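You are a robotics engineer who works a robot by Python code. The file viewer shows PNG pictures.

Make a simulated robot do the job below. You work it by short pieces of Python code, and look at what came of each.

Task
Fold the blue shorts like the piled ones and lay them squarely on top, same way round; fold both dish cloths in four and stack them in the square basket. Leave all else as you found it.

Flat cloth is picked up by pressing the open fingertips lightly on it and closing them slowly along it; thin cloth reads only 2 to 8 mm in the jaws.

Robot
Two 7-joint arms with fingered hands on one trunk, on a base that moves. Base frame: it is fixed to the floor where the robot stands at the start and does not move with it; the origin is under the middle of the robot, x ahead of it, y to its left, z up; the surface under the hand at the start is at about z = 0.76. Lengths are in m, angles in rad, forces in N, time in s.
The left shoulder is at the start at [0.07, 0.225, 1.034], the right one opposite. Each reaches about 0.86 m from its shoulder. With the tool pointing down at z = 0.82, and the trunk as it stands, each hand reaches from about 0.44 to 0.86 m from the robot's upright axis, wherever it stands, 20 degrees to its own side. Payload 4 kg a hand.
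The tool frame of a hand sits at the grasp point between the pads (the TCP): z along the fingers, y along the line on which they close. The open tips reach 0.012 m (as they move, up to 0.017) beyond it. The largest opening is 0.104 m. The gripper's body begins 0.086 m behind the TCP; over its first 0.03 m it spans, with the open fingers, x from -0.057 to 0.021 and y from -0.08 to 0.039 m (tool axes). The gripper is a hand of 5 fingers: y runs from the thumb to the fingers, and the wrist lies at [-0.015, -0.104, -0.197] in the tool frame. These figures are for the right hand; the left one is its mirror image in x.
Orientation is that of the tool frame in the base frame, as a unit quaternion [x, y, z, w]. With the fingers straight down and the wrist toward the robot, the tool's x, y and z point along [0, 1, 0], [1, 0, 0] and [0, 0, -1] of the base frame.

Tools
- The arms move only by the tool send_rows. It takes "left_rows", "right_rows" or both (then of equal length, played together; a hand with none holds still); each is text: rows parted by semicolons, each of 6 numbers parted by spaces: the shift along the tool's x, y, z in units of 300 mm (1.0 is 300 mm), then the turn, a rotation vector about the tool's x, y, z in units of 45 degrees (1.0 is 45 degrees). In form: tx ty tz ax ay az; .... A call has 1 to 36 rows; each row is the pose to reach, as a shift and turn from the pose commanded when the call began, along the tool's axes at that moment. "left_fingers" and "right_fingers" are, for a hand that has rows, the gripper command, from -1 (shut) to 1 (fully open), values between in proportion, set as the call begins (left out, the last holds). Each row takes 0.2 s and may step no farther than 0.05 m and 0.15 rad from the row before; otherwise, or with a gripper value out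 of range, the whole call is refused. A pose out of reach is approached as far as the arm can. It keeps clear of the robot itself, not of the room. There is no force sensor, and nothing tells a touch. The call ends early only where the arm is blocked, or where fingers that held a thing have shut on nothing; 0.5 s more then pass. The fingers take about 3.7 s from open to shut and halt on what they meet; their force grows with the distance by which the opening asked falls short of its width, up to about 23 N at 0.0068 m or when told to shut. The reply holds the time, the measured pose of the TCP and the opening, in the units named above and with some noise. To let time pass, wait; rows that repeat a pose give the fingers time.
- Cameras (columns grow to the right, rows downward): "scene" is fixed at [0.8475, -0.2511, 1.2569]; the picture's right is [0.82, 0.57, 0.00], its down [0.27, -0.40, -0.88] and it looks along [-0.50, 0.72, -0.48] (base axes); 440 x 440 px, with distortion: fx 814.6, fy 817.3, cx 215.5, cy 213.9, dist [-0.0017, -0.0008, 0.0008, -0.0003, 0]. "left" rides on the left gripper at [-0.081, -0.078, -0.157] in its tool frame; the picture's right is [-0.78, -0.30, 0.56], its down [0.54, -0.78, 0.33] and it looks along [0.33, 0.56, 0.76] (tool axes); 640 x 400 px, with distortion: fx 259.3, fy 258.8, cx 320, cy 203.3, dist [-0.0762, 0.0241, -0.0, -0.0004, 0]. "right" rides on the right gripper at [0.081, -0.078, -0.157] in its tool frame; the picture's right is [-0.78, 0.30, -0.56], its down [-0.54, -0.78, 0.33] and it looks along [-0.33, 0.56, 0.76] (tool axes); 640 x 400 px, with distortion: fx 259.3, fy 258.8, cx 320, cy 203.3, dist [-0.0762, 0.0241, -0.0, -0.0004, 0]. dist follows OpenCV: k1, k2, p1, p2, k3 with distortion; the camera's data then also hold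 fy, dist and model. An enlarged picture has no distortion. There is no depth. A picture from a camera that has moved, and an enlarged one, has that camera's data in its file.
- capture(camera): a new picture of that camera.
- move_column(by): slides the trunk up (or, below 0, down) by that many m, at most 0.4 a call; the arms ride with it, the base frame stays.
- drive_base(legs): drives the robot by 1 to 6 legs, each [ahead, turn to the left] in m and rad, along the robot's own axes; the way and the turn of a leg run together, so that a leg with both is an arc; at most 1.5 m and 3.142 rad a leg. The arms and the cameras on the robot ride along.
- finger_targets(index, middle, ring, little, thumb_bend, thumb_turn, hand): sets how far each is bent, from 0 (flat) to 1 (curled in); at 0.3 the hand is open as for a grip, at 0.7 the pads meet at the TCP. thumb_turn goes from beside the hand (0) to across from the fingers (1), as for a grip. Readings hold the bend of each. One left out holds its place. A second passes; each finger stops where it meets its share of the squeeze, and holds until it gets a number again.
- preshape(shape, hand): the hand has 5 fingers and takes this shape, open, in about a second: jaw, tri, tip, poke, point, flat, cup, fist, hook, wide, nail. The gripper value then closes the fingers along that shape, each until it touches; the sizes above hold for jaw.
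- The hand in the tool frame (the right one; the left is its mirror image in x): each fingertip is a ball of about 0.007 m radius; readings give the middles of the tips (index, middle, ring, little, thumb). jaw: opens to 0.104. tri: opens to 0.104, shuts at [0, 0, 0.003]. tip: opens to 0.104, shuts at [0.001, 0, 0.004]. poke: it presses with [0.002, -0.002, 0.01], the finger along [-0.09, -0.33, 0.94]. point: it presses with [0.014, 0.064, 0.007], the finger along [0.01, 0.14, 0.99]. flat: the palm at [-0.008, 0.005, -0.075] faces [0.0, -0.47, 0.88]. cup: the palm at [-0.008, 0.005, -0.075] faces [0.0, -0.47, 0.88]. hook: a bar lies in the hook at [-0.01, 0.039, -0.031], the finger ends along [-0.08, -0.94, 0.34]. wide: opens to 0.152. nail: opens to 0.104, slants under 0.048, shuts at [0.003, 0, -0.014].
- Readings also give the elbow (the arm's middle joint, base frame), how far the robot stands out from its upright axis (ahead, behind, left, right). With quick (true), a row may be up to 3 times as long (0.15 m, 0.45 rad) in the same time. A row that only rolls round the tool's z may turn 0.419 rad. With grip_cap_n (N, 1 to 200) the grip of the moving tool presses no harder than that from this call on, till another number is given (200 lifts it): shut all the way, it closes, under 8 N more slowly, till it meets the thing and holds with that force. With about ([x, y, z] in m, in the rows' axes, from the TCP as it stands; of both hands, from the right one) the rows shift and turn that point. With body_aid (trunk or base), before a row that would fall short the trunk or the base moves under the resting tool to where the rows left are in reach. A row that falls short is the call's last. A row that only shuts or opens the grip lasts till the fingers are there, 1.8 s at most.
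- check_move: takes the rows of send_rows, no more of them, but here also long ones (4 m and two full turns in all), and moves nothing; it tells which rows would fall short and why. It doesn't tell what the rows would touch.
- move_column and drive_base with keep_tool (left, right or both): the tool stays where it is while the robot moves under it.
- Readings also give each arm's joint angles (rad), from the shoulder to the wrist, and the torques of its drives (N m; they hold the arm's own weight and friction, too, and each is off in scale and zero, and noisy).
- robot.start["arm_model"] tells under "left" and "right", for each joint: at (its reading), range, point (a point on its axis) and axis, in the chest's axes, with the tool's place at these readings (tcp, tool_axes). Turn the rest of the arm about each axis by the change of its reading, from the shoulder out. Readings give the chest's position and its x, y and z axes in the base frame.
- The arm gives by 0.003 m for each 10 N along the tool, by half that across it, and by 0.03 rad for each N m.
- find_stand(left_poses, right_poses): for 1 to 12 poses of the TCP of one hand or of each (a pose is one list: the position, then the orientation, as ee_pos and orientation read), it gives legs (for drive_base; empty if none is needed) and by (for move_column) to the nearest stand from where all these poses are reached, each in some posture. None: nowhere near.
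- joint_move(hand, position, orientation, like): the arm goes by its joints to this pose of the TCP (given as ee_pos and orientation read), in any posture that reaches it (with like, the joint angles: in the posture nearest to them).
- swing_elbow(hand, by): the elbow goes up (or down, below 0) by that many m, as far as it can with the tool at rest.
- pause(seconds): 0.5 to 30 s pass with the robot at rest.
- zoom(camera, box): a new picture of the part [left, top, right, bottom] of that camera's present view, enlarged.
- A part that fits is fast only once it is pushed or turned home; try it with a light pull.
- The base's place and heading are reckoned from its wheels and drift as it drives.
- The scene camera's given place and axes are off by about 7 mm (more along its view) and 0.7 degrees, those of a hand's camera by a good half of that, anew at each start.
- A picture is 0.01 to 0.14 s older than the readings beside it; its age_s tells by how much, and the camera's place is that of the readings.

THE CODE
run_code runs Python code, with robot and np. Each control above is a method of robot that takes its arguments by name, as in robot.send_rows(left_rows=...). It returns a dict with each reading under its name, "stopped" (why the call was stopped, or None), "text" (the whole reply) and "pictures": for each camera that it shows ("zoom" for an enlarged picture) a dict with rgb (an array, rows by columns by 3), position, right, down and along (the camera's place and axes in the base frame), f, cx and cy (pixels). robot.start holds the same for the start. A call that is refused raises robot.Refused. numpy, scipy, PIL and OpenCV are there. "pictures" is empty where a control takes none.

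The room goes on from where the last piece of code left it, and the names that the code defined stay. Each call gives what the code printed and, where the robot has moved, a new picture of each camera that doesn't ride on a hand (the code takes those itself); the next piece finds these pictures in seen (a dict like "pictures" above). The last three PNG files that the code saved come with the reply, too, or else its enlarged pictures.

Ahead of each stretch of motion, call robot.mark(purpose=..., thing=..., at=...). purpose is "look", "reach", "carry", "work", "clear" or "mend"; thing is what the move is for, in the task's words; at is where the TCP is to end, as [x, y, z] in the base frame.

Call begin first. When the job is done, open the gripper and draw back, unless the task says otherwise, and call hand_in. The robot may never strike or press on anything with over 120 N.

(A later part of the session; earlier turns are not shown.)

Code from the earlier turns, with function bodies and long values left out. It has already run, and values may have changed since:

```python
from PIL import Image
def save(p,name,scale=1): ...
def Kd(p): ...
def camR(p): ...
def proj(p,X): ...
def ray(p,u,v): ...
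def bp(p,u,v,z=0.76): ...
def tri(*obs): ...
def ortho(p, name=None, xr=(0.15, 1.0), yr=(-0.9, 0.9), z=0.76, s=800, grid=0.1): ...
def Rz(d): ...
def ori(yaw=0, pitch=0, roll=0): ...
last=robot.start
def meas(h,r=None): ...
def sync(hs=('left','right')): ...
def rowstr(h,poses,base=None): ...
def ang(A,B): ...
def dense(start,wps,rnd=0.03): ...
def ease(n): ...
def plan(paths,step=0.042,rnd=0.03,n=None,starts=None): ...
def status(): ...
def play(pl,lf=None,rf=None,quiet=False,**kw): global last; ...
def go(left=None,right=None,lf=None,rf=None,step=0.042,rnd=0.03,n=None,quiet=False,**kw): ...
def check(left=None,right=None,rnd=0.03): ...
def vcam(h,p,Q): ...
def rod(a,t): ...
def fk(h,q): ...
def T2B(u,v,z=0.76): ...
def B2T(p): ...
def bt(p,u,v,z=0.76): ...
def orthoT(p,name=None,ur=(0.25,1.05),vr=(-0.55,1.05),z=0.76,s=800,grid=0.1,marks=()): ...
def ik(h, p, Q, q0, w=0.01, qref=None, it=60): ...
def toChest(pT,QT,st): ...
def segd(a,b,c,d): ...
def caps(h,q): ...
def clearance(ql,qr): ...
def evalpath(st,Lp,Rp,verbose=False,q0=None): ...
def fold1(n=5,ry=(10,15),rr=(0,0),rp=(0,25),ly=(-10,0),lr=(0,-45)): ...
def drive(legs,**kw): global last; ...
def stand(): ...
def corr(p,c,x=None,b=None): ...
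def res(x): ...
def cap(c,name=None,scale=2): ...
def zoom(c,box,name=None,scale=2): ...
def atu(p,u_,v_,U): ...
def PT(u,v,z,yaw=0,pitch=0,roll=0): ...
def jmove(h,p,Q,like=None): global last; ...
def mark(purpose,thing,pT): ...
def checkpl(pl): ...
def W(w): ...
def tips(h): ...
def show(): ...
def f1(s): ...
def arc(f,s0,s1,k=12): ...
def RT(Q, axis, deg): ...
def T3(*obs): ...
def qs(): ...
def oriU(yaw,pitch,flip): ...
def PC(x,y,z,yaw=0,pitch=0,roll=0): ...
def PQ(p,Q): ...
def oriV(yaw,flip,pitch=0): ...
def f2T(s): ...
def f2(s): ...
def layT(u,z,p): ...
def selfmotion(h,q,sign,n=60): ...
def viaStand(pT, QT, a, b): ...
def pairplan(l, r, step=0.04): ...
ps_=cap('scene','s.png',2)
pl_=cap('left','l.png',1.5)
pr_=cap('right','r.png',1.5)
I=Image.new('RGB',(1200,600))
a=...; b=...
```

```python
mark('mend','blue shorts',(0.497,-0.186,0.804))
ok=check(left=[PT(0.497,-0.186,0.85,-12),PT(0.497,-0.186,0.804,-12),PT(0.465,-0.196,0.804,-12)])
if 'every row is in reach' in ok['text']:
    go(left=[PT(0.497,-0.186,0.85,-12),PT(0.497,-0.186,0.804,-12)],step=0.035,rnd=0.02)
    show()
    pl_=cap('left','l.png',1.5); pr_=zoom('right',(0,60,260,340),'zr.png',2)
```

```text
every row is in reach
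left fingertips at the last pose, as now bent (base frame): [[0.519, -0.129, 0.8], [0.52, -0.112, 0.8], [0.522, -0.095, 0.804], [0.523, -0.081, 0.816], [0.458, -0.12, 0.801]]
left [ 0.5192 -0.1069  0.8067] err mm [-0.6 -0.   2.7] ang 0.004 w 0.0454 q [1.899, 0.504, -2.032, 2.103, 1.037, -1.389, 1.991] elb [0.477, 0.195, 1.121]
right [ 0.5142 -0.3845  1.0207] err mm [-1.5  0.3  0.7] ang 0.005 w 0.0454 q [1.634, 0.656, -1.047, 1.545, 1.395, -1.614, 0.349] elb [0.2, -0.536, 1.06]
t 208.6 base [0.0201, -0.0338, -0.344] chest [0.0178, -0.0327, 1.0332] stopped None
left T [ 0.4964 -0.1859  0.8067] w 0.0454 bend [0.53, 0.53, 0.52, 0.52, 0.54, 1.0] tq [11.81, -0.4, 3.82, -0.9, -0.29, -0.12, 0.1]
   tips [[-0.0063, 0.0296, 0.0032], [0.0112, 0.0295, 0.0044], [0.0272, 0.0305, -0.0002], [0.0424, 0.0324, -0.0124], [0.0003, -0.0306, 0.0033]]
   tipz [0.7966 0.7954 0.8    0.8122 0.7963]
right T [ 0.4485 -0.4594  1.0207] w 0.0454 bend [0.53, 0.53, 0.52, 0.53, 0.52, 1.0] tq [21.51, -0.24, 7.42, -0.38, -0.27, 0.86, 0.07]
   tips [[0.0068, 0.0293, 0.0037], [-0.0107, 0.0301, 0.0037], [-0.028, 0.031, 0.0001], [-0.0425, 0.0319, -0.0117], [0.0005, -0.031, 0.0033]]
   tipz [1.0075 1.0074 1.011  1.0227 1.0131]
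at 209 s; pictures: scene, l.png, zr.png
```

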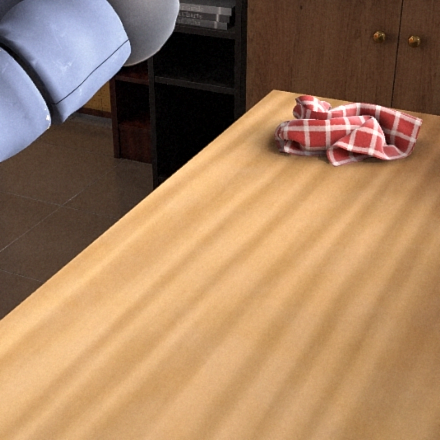

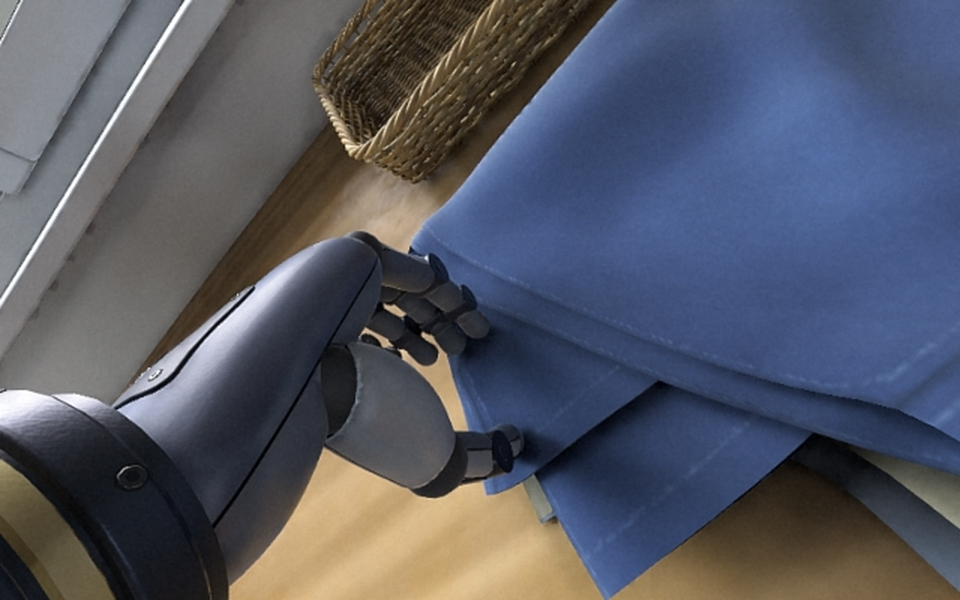

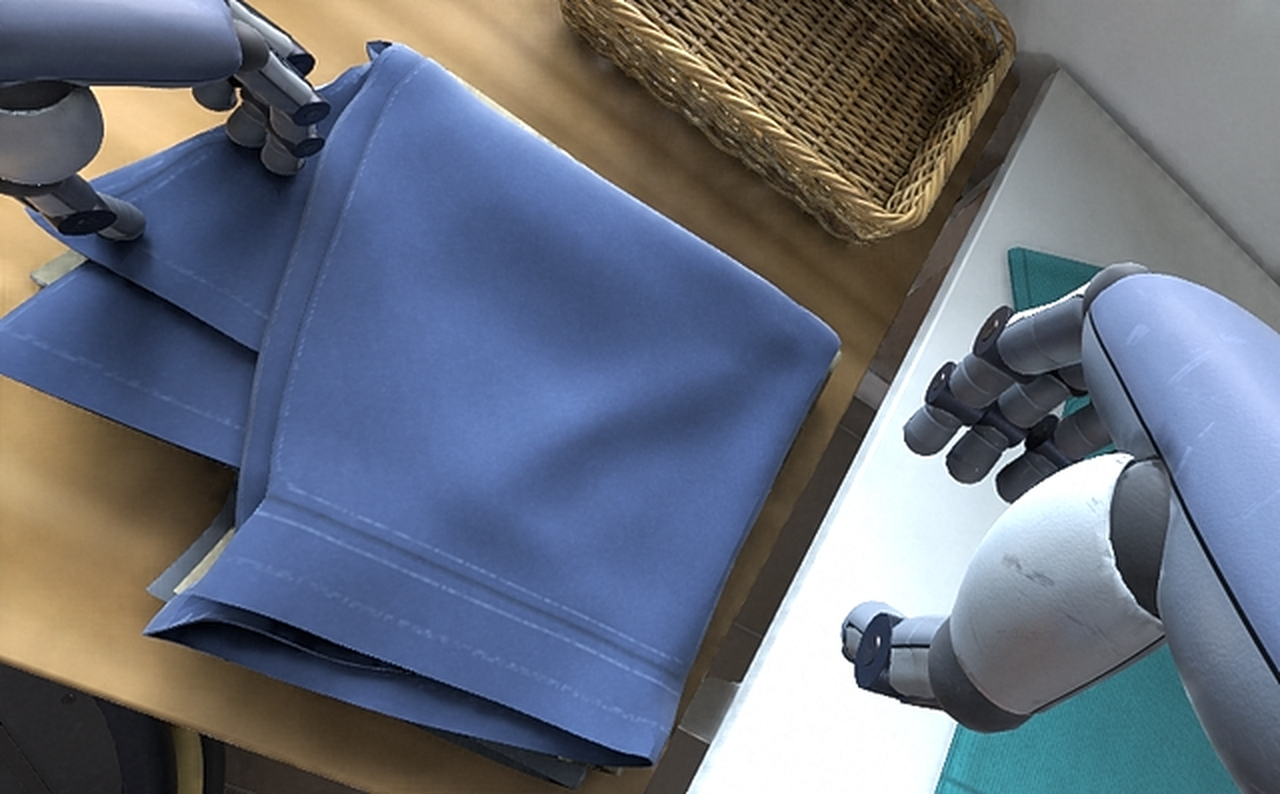

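```python
mark('mend','blue shorts',(0.479,-0.191,0.806))
go(left=[PT(0.494,-0.187,0.806,-12),PT(0.479,-0.191,0.806,-12)],n=4,rnd=0.002)
show()
pl_=cap('left','l.png',1.5); pr_=zoom('right',(0,60,260,340),'zr.png',2)
```

```text
left [ 0.5026 -0.1143  0.8073] err mm [-0.2  0.3  1.3] ang 0.003 w 0.0469 q [1.894, 0.469, -2.012, 2.129, 1.049, -1.426, 2.037] elb [0.478, 0.183, 1.1211]
right [ 0.515  -0.3845  1.0204] err mm [-0.7  0.3  0.4] ang 0.005 w 0.0454 q [1.634, 0.656, -1.047, 1.545, 1.395, -1.614, 0.347] elb [0.2, -0.536, 1.06]
t 209.9 base [0.0202, -0.0338, -0.344] chest [0.0186, -0.0328, 1.033] stopped None
left T [ 0.4789 -0.1907  0.8073] w 0.0469 bend [0.52, 0.52, 0.52, 0.52, 0.52, 1.0] tq [12.91, 0.19, 5.09, -0.3, -0.2, -0.01, 0.0]
   tips [[-0.0073, 0.03, 0.0035], [0.011, 0.0316, 0.0039], [0.0272, 0.0305, -0.0002], [0.0424, 0.0324, -0.0124], [0.0003, -0.0306, 0.0033]]
   tipz [0.7969 0.7965 0.8006 0.8128 0.7969]
right T [ 0.4493 -0.4595  1.0204] w 0.0454 bend [0.53, 0.53, 0.52, 0.53, 0.52, 1.0] tq [22.63, -0.55, 7.78, -0.49, -0.3, 0.81, 0.01]
   tips [[0.0068, 0.0293, 0.0037], [-0.0107, 0.0301, 0.0037], [-0.028, 0.031, 0.0001], [-0.0425, 0.0319, -0.0117], [0.0005, -0.031, 0.0033]]
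   tipz [1.0072 1.0071 1.0107 1.0224 1.0128]
at 210 s; pictures: scene, l.png, zr.png
```

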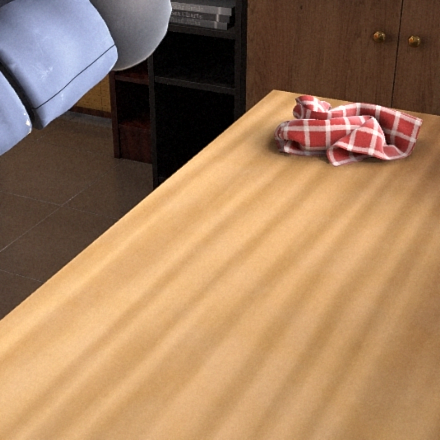

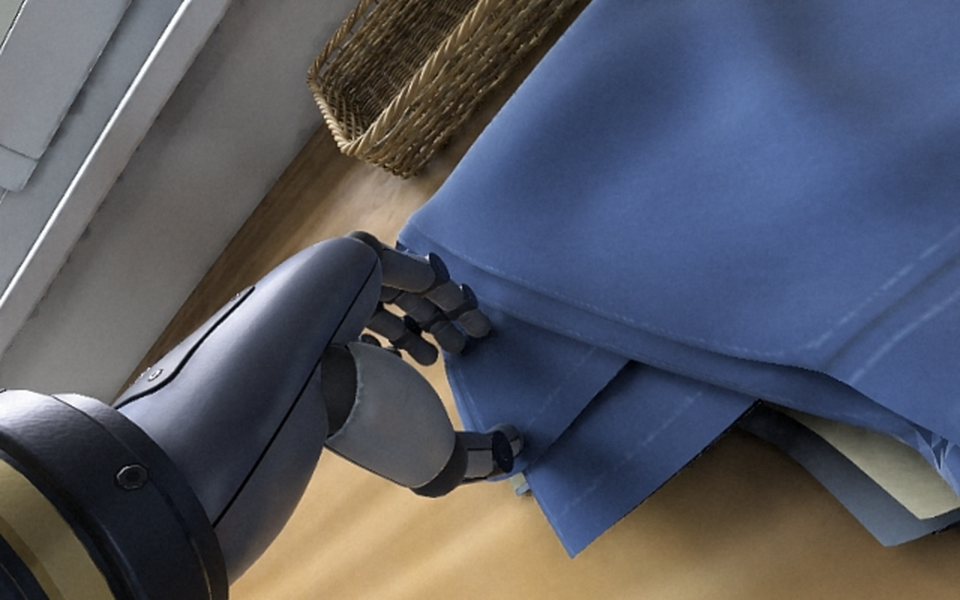

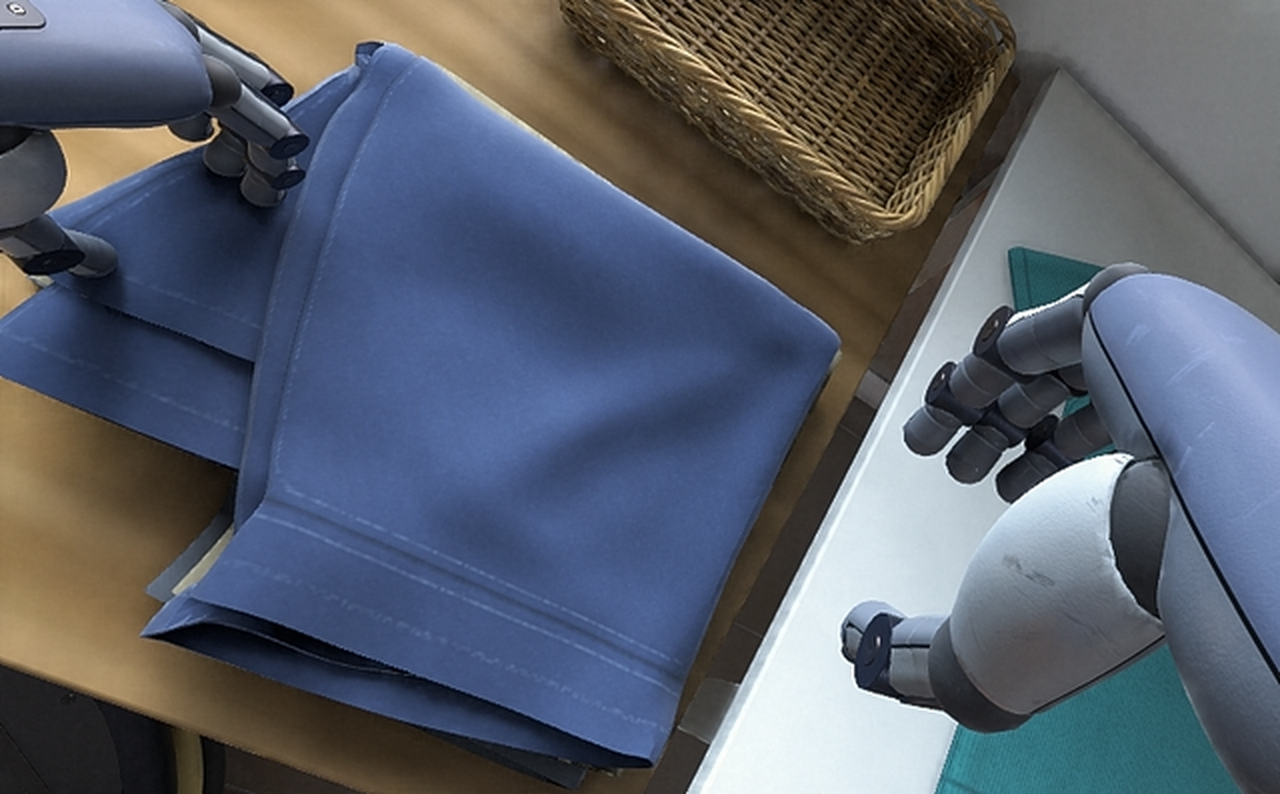

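```python
mark('mend','blue shorts',(0.459,-0.196,0.8055))
go(left=[PT(0.458,-0.196,0.8055,-12)],n=4,quiet=True)
z0=zoom('right',(0,60,260,340),'z0.png',2)
mark('clear','blue shorts',(0.50,-0.05,1.0))
go(left=[PT(0.458,-0.196,0.85,-12),PT(0.52,-0.06,1.0,-28,-5,-5)],rnd=0.03)
pl_=cap('left',None); z1=zoom('left',(350,80,620,280),'zl.png',2); pr_=zoom('right',(0,60,260,340),'zr.png',2)
```

```text
left [0.522  0.0221 1.0004] err mm [-1.   0.9  0.4] ang 0.004 w 0.0467 q [2.251, 1.089, -1.758, 2.133, 1.607, -1.415, 1.086] elb [0.382, 0.377, 1.137]
right [ 0.5151 -0.3843  1.0204] err mm [-0.6  0.5  0.4] ang 0.005 w 0.0454 q [1.635, 0.656, -1.047, 1.543, 1.396, -1.616, 0.347] elb [0.2, -0.536, 1.06]
t 213.3 base [0.0201, -0.0338, -0.344] chest [0.0187, -0.0325, 1.0322] stopped None
at 213 s; pictures: scene, z0.png, zl.png, zr.png
```

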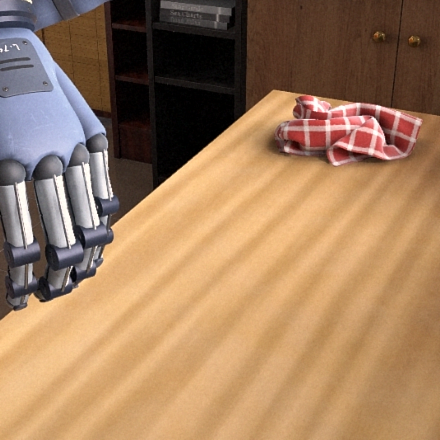

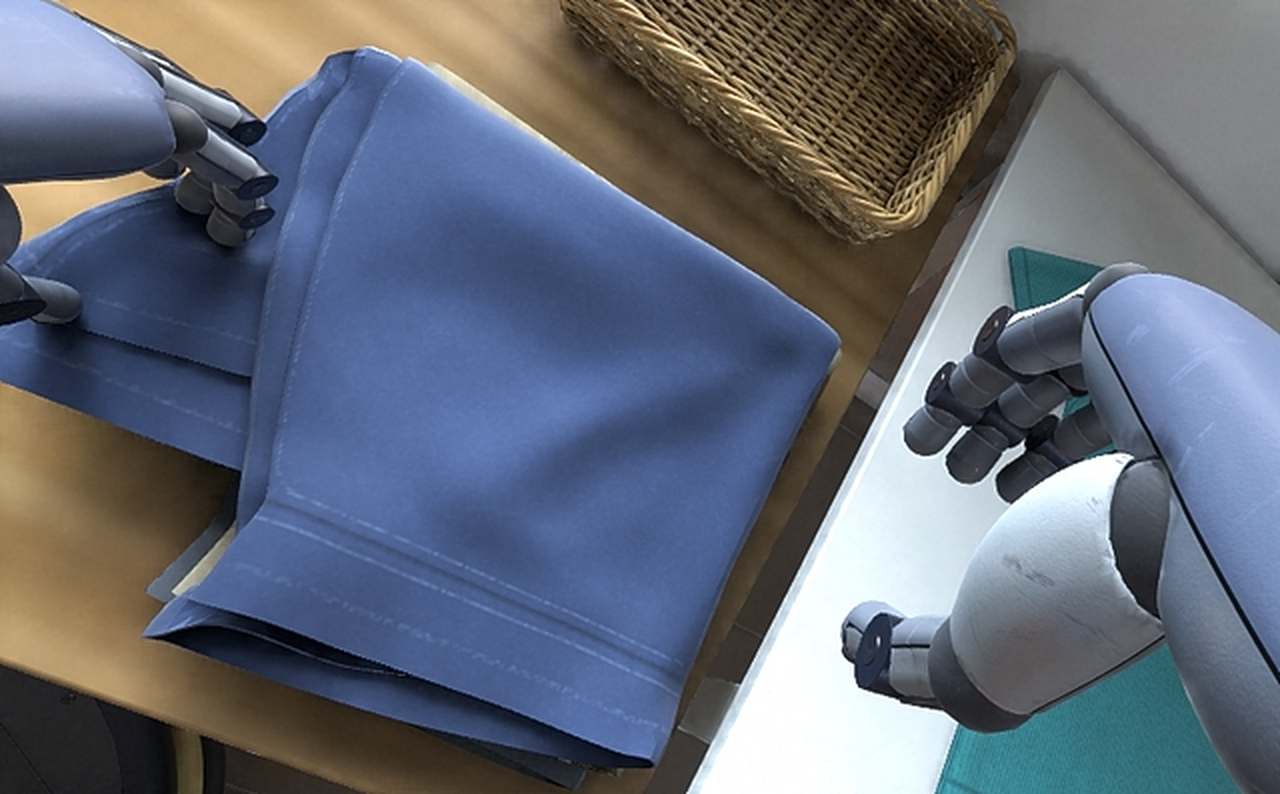

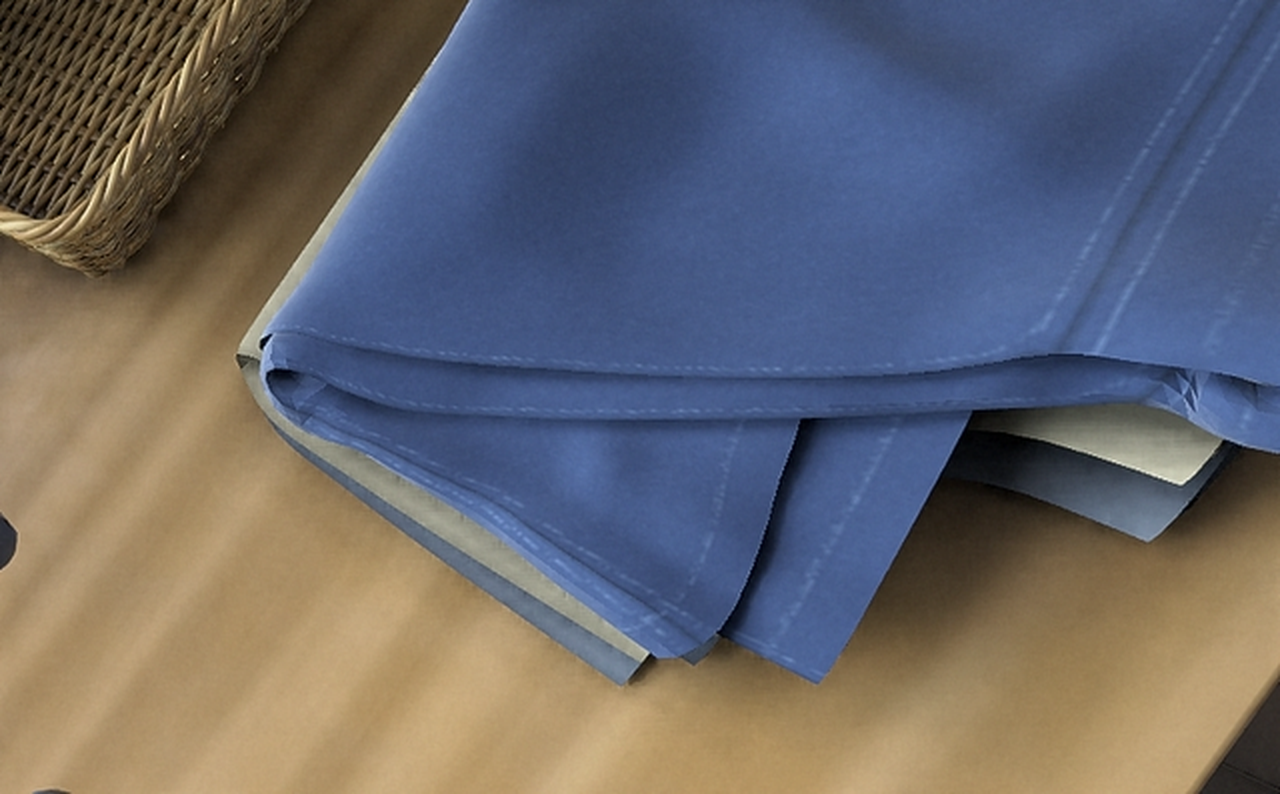

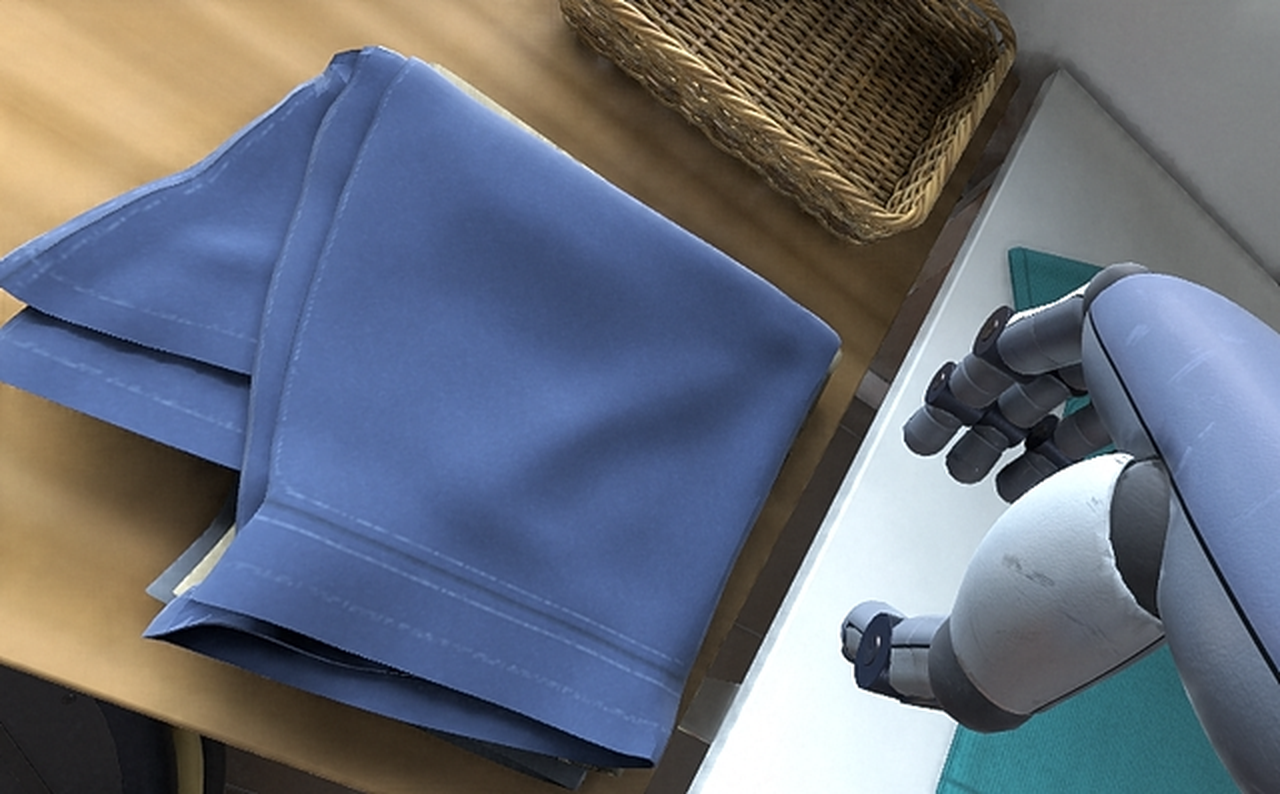

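```python
print('shelf foot',bt(ps_,152,190,0.0),bt(ps_,115,158,0.0),bt(ps_,200,165,0.0))
def legsTo(u,v,h,back=False):
    s=stand(); d=np.array([u-s[0],v-s[1]]); a=np.degrees(np.arctan2(d[1],d[0])); L=np.linalg.norm(d)
    if back: a+=180; L=-L
    wr=lambda x:(x+180)%360-180
    return [[0,np.radians(wr(a-s[2]))],[L,0],[0,np.radians(wr(h-a))]]
lg=legsTo(0.06,0.36,35); print(lg)
print({k:last[k] for k in last if 'stand' in k or 'out' in k})
```

```text
shelf foot [-0.4197  1.7812  0.    ] [-0.6669  1.9516  0.    ] [-0.3569  2.0295  0.    ]
[[0, np.float64(1.952703141491606)], [np.float64(0.3977393116100042), 0], [0, np.float64(-0.8424992042980134)]]
{"left joints allow a turn about the tool's z of": [3.491, -2.443], 'stands out': [0.66, 0.27, 0.58, 0.49]}
at 213 s; pictures: none, as the robot has not moved
```

```python
mark('reach','red dish cloth',(0.55,0.62,1.0))
drive(lg)
show()
pl_=cap('left','l.png',1.5); pr_=cap('right','r.png',1.5)
a=orthoT(pl_,None,(0.3,1.0),(0.4,1.0),0.78,1000,0.05); b=orthoT(pr_,None,(0.3,1.0),(0.4,1.0),0.78,1000,0.05)
I=Image.new('RGB',(1200,700)); I.paste(a,(0,0)); I.paste(b,(600,0)); I.save('o.png')
```

```text
left [0.1402 0.8283 1.0006] err mm [0. 0. 0.] ang 0.000 w 0.0467 q [2.248, 1.089, -1.752, 2.128, 1.611, -1.415, 1.086] elb [-0.241, 0.841, 1.136]
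right [0.5105 0.6607 1.0204] err mm [0. 0. 0.] ang 0.000 w 0.0454 q [1.635, 0.654, -1.045, 1.541, 1.395, -1.618, 0.347] elb [0.525, 0.312, 1.06]
t 223.0 base [-0.0101, 0.3428, 0.821] chest [-0.0091, 0.344, 1.0322] stopped None
stand (np.float64(0.0442), np.float64(0.3413), np.float64(38.14), np.float64(-0.0013))
left T [0.2667 0.7966 1.0006] w 0.0467 bend [0.53, 0.52, 0.52, 0.52, 0.51, 1.0] tq [10.44, -4.67, 5.49, -2.69, -0.63, 0.23, 0.07]
   tips [[-0.0051, 0.0294, 0.005], [0.0103, 0.03, 0.0038], [0.0272, 0.0305, -0.0002], [0.0424, 0.0324, -0.0124], [0.0003, -0.0306, 0.0033]]
   tipz [0.9866 0.9863 0.9888 0.9994 0.9929]
right T [0.6066 0.5738 1.0204] w 0.0454 bend [0.53, 0.53, 0.52, 0.53, 0.52, 1.0] tq [22.76, -0.85, 7.61, 0.25, -0.29, 0.78, 0.02]
   tips [[0.0068, 0.0293, 0.0037], [-0.0107, 0.0301, 0.0037], [-0.028, 0.031, 0.0001], [-0.0425, 0.0319, -0.0117], [0.0005, -0.031, 0.0033]]
   tipz [1.0071 1.0071 1.0106 1.0223 1.0129]
at 223 s; pictures: scene, l.png, r.png, o.png
```

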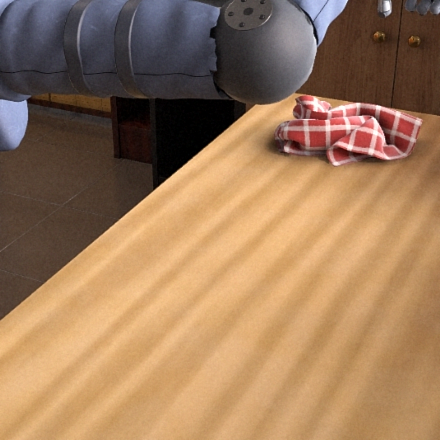

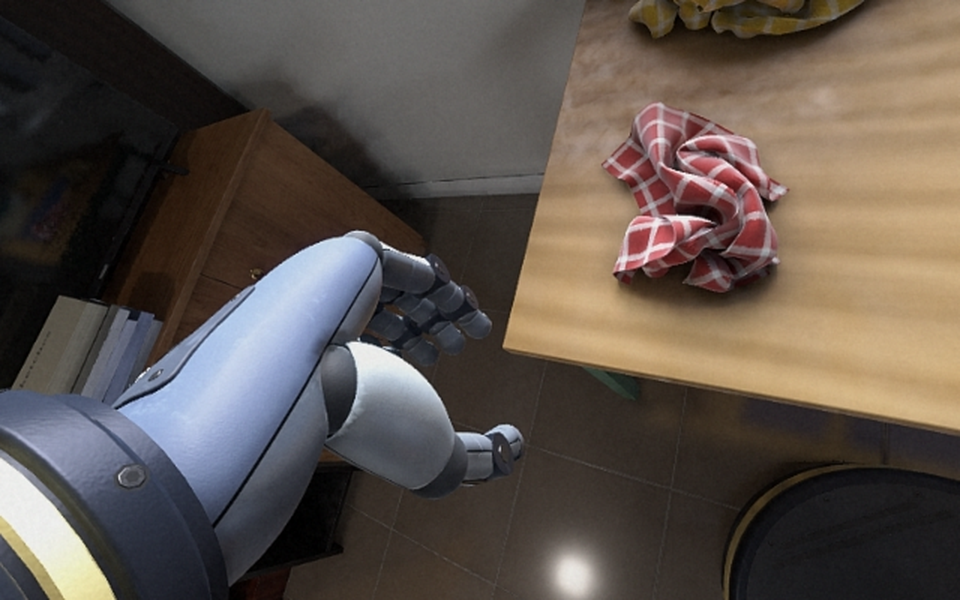

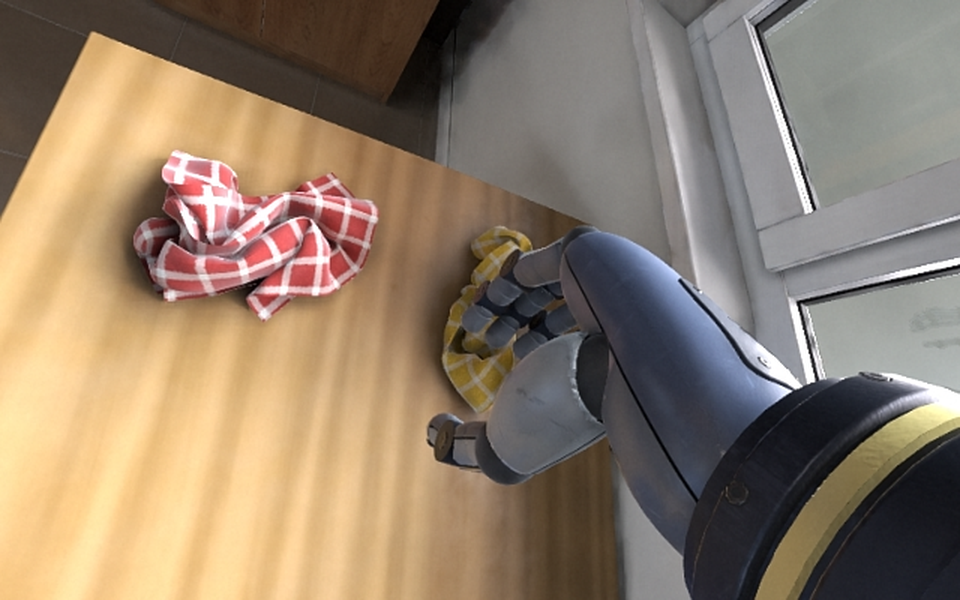

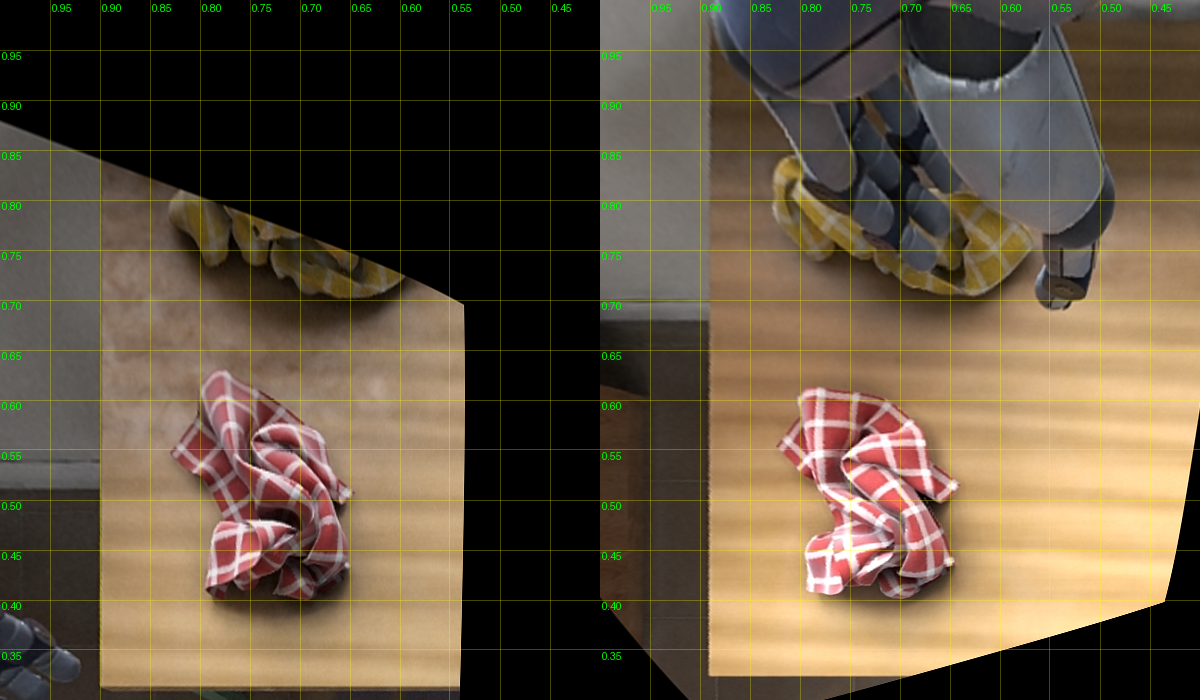

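```python
zl=zoom('left',(380,55,545,205),'zl.png',1.6); zr=zoom('right',(80,85,265,225),'zr.png',1.8)
zs=zoom('scene',(265,75,435,185),'zs.png',2.6)
print(zl['rgb'].shape,zr['rgb'].shape,zs['rgb'].shape)
```

```text
(397, 640, 3) (397, 640, 3) (440, 440, 3)
at 223 s; pictures: zl.png, zr.png, zs.png
```

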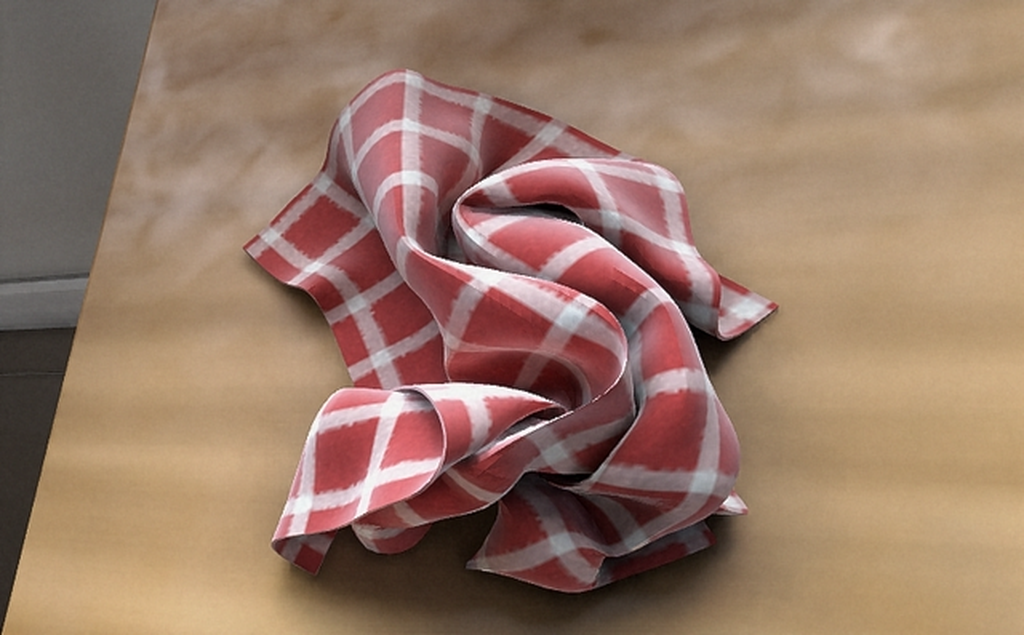

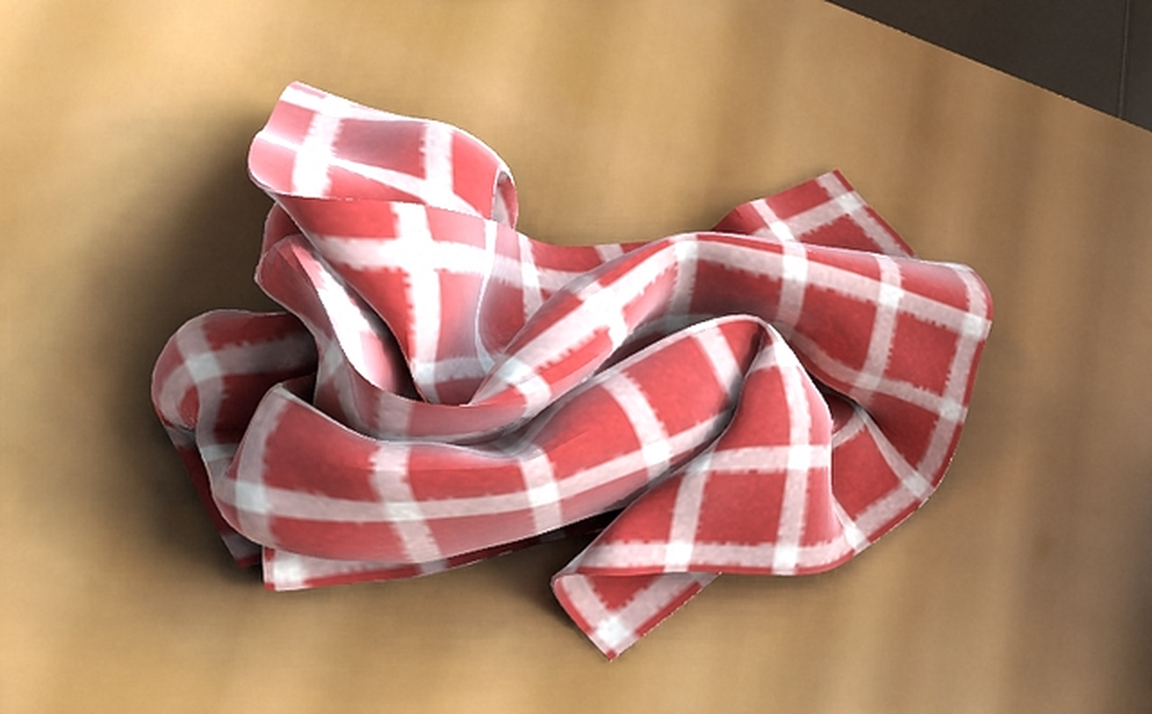

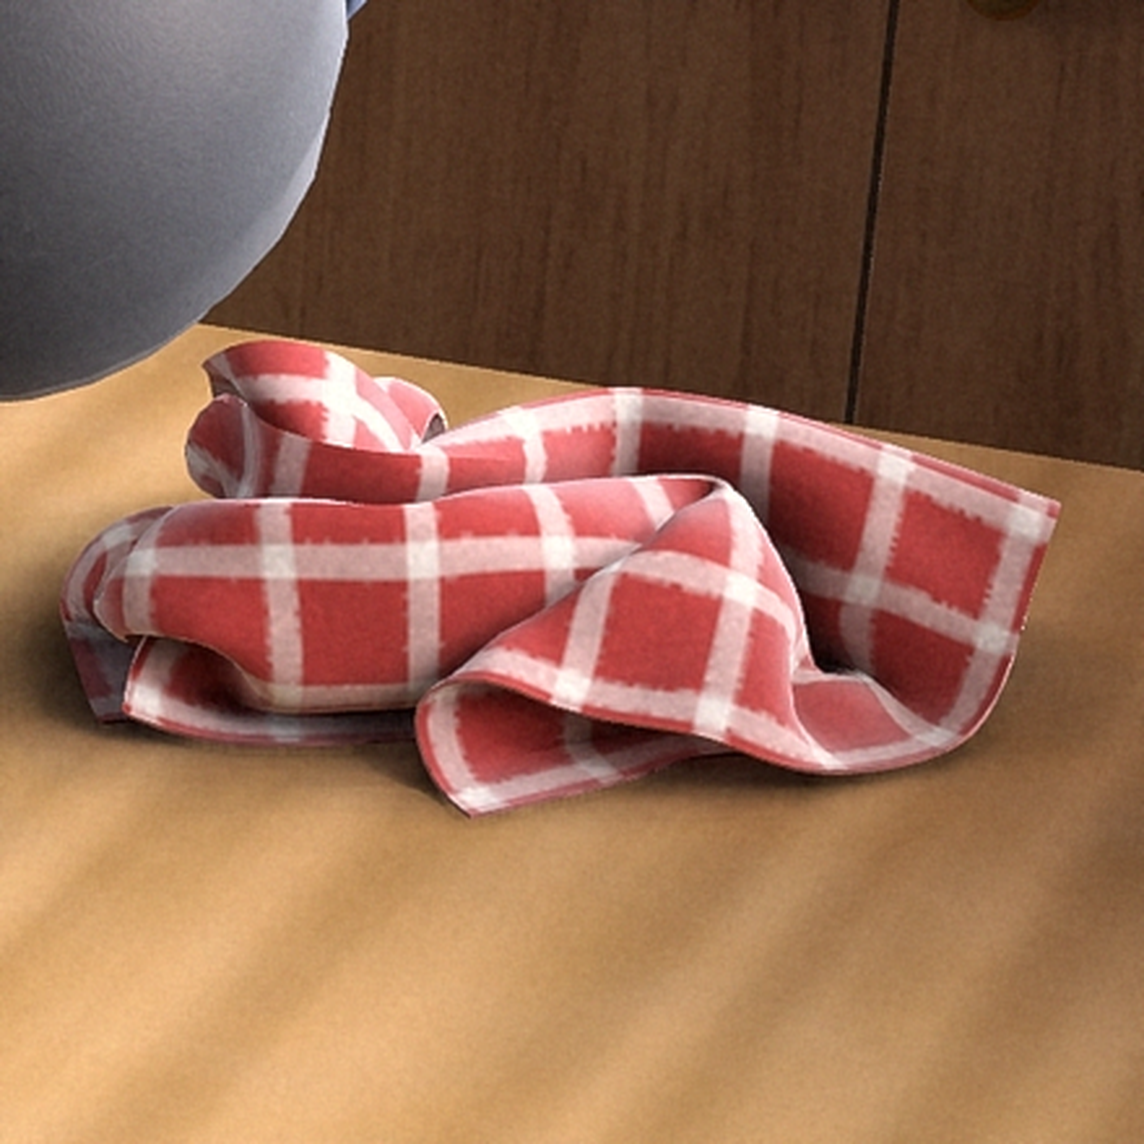

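```python
def TT(a,b,pa=None,pb=None,sa=1.6,sb=1.8):
    return T3((pa or zl,a[0]/sa,a[1]/sa),(pb or zr,b[0]/sb,b[1]/sb))
for nm,a,b in [('A',(778,305),(612,658)),('Across',(757,307),(612,632)),('B',(245,247),(836,170)),('Bcross',(262,244),(828,187)),('B2',(315,270),(770,215)),('C',(747,513),(265,588)),('loop',(720,335),(555,580)),('s2',(700,268),(680,555)),('ridge',(412,80),(975,325)),('ridge2',(411,128),(890,297)),('ridge3',(410,180),(797,262)),('peak',(455,205),(760,320))]:
    print(nm,TT(a,b))
print('L',[np.round(bt(zl,x/1.6,y/1.6,0.764),3) for x,y in [(245,247),(325,170),(300,290),(355,385),(778,305),(725,338),(720,275)]])
print('R',[np.round(bt(zr,x/1.8,y/1.8,0.764),3) for x,y in [(836,170),(912,255),(735,208),(612,658),(720,575),(560,600)]])
print('S',[np.round(bt(zs,x/2.6,y/2.6,0.764),3) for x,y in [(470,817),(700,755),(425,760),(125,715)]])
print('table corner',bt(pl_,503/1.5,347/1.5,0.762),bt(pr_,90/1.5,32/1.5,0.762),bt(ps_,274,90,0.762))
```

```text
A (array([0.5163, 0.6427, 0.7661]), np.float64(0.0002))
Across (array([0.5146, 0.6493, 0.7688]), np.float64(0.0009))
B (array([0.5559, 0.8321, 0.767 ]), np.float64(0.0002))
Bcross (array([0.5543, 0.8234, 0.7694]), np.float64(0.001))
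B2 (array([0.5361, 0.7988, 0.7762]), np.float64(0.001))
C (array([0.4346, 0.6473, 0.7723]), np.float64(0.0001))
loop (array([0.4979, 0.6599, 0.7784]), np.float64(0.0006))
s2 (array([0.5262, 0.6702, 0.7802]), np.float64(0.0042))
ridge (array([0.6034, 0.768 , 0.8002]), np.float64(0.0007))
ridge2 (array([0.5731, 0.7641, 0.8084]), np.float64(0.0005))
ridge3 (array([0.5429, 0.7606, 0.8172]), np.float64(0.0005))
peak (array([0.537 , 0.7444, 0.8072]), np.float64(0.0006))
L [array([0.558, 0.833, 0.764]), array([0.595, 0.805, 0.764]), array([0.534, 0.805, 0.764]), array([0.488, 0.776, 0.764]), array([0.517, 0.642, 0.764]), array([0.505, 0.656, 0.764]), array([0.531, 0.659, 0.764])]
R [array([0.556, 0.834, 0.764]), array([0.586, 0.809, 0.764]), array([0.526, 0.806, 0.764]), array([0.516, 0.643, 0.764]), array([0.541, 0.675, 0.764]), array([0.5  , 0.659, 0.764])]
S [array([0.521, 0.647, 0.764]), array([0.557, 0.699, 0.764]), array([0.503, 0.671, 0.764]), array([0.436, 0.666, 0.764])]
table corner [0.3158 0.9069 0.762 ] [0.3155 0.9042 0.762 ] [0.3273 0.9097 0.762 ]
at 223 s; pictures: none, as the robot has not moved
```

```python
mark('reach','red dish cloth',(0.560,0.807,0.772))
path=[PT(0.55,0.81,0.90,30),PT(0.560,0.808,0.825,30)]
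ok=check(left=path+[PT(0.560,0.807,0.771,30)])
if 'every row is in reach' in ok['text']:
    go(left=path,lf=W(0.037),rnd=0.05)
    show()
    pl_=cap('left','l.png',1.5); zr=zoom('right',(110,60,310,210),'zr.png',1.8)
```

```text
every row is in reach
left fingertips at the last pose, as now bent (base frame): [[0.455, 0.897, 0.767], [0.445, 0.911, 0.767], [0.435, 0.924, 0.771], [0.427, 0.936, 0.782], [0.404, 0.864, 0.768]]
left [0.4284 0.884  0.8241] err mm [ 0.1 -0.9 -0.9] ang 0.006 w 0.0366 q [1.735, 0.302, -1.887, 1.25, 1.278, -0.939, 0.977] elb [0.032, 0.836, 1.079]
right [0.5105 0.661  1.0202] err mm [ 0.   0.3 -0.2] ang 0.003 w 0.0454 q [1.634, 0.656, -1.045, 1.543, 1.395, -1.618, 0.347] elb [0.525, 0.312, 1.06]
t 225.6 base [-0.0101, 0.3428, 0.821] chest [-0.0092, 0.3444, 1.0327] stopped None
left T [0.56   0.8071 0.8241] w 0.0366 bend [0.56, 0.56, 0.55, 0.56, 0.57, 1.0] tq [18.67, 0.57, 6.06, -1.36, -0.66, 0.35, 0.16]
   tips [[-0.0059, 0.026, 0.0045], [0.0104, 0.025, 0.0047], [0.0282, 0.0256, -0.0001], [0.0422, 0.028, -0.0119], [-0.0001, -0.0272, 0.0035]]
   tipz [0.8125 0.8123 0.817  0.8288 0.8137]
right T [0.6066 0.5741 1.0202] w 0.0454 bend [0.53, 0.53, 0.52, 0.53, 0.52, 1.0] tq [23.02, -0.89, 8.07, -0.86, -0.23, 0.76, 0.0]
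   tips [[0.0068, 0.0293, 0.0037], [-0.0107, 0.0301, 0.0037], [-0.028, 0.031, 0.0001], [-0.0425, 0.0319, -0.0117], [0.0005, -0.031, 0.0033]]
   tipz [1.0068 1.0068 1.0104 1.0221 1.0127]
at 226 s; pictures: scene, l.png, zr.png
```

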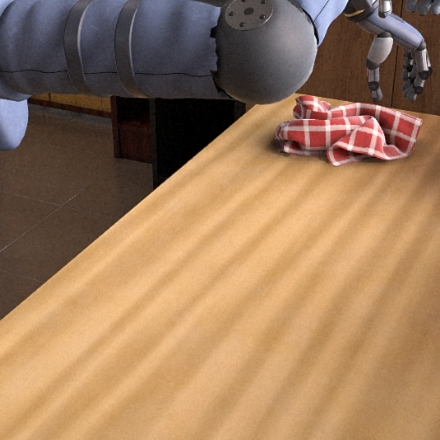

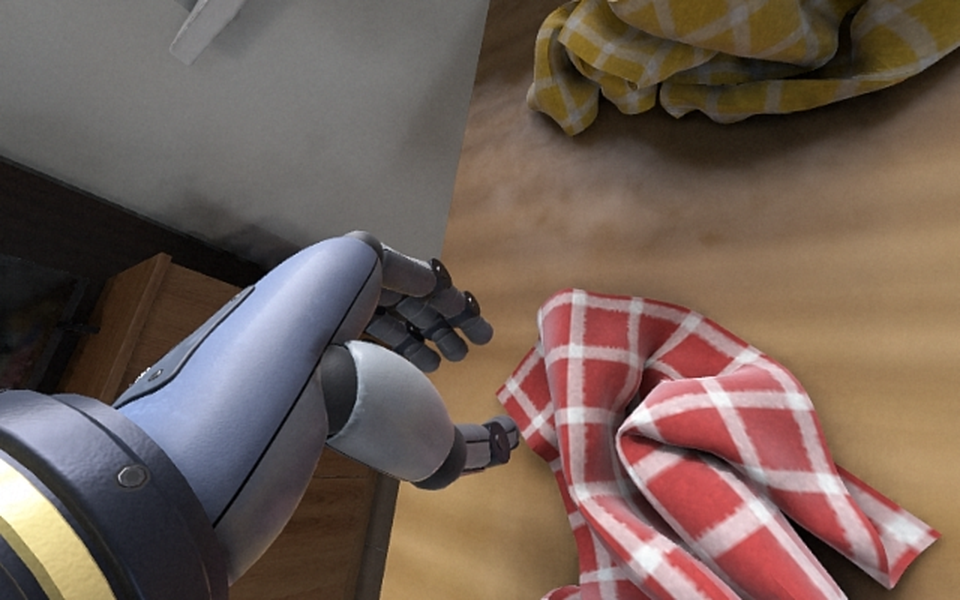

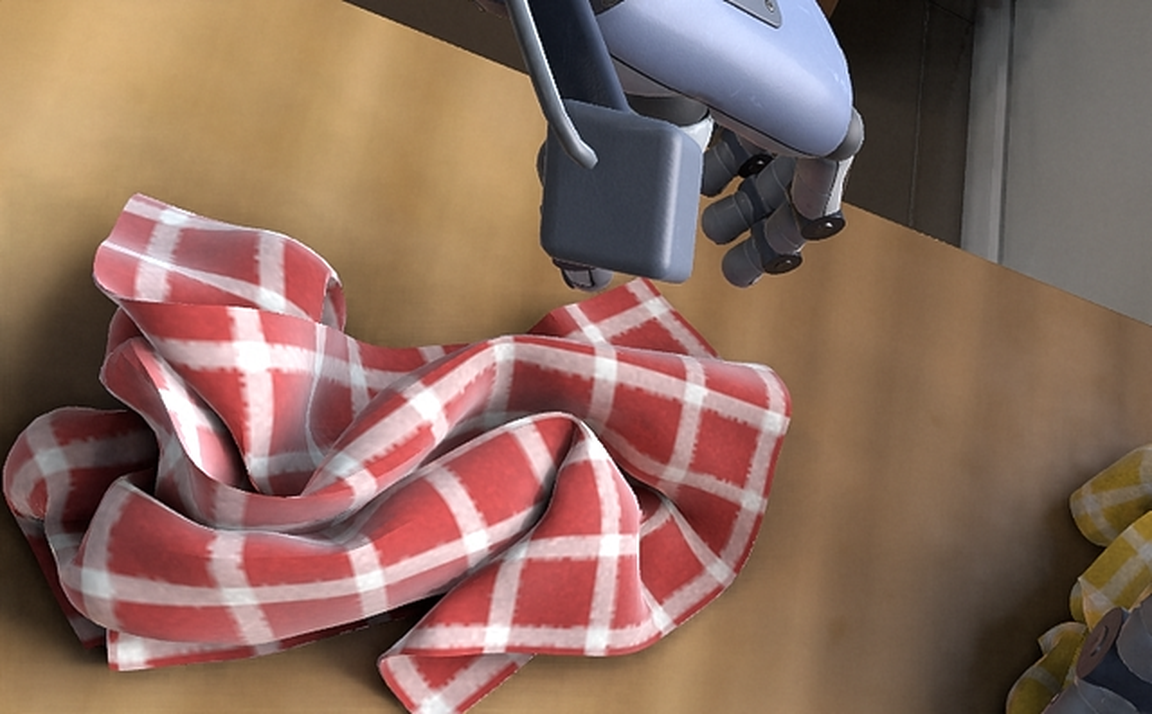

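```python
go(left=[PT(0.561,0.808,0.7715,30)],step=0.025,quiet=True); show()
p0=cap('left','l0.png',1.5)
mark('reach','red dish cloth',(0.561,0.808,0.7715))
go(left=[PT(0.561,0.808,0.772,30)],lf=-1,n=7,grip_cap_n=10,quiet=True); show()
pl_=zoom('left',(240,160,440,340),'l.png',1.6)
```

```text
left T [0.5608 0.8074 0.7729] w 0.0367 bend [0.56, 0.56, 0.55, 0.56, 0.56, 1.0] tq [17.05, -0.35, 5.27, -1.17, -0.36, 0.18, 0.13]
   tips [[-0.0064, 0.0251, 0.0047], [0.0104, 0.025, 0.0047], [0.0282, 0.0256, -0.0001], [0.0422, 0.028, -0.0119], [0.0017, -0.0268, 0.0027]]
   tipz [0.7612 0.7612 0.7659 0.7776 0.7632]
right T [0.6059 0.5736 1.0209] w 0.0454 bend [0.53, 0.53, 0.52, 0.53, 0.52, 1.0] tq [22.36, -1.15, 7.59, -0.37, -0.27, 0.84, -0.02]
   tips [[0.0068, 0.0293, 0.0037], [-0.0107, 0.0301, 0.0037], [-0.028, 0.031, 0.0001], [-0.0425, 0.0319, -0.0117], [0.0005, -0.031, 0.0033]]
   tipz [1.0076 1.0076 1.0112 1.0229 1.0133]
left T [0.561  0.8066 0.7737] w 0.0 bend [0.68, 0.71, 0.72, 0.72, 0.7, 1.0] tq [16.83, 0.98, 4.6, -1.34, -0.51, 0.0, 0.04]
   tips [[-0.0055, 0.0056, 0.005], [0.0117, 0.0045, 0.004], [0.0275, 0.0004, 0.001], [0.0425, 0.0021, -0.0122], [0.0006, -0.0066, 0.0041]]
   tipz [0.7617 0.7626 0.7656 0.7787 0.7626]
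right T [0.606  0.5734 1.0208] w 0.0454 bend [0.53, 0.53, 0.52, 0.53, 0.52, 1.0] tq [22.38, -1.0, 7.77, -0.52, -0.16, 0.79, -0.01]
   tips [[0.0068, 0.0293, 0.0037], [-0.0107, 0.0301, 0.0037], [-0.028, 0.031, 0.0001], [-0.0425, 0.0319, -0.0117], [0.0005, -0.031, 0.0033]]
   tipz [1.0075 1.0075 1.0111 1.0228 1.0132]
at 230 s; pictures: scene, l0.png, l.png
```

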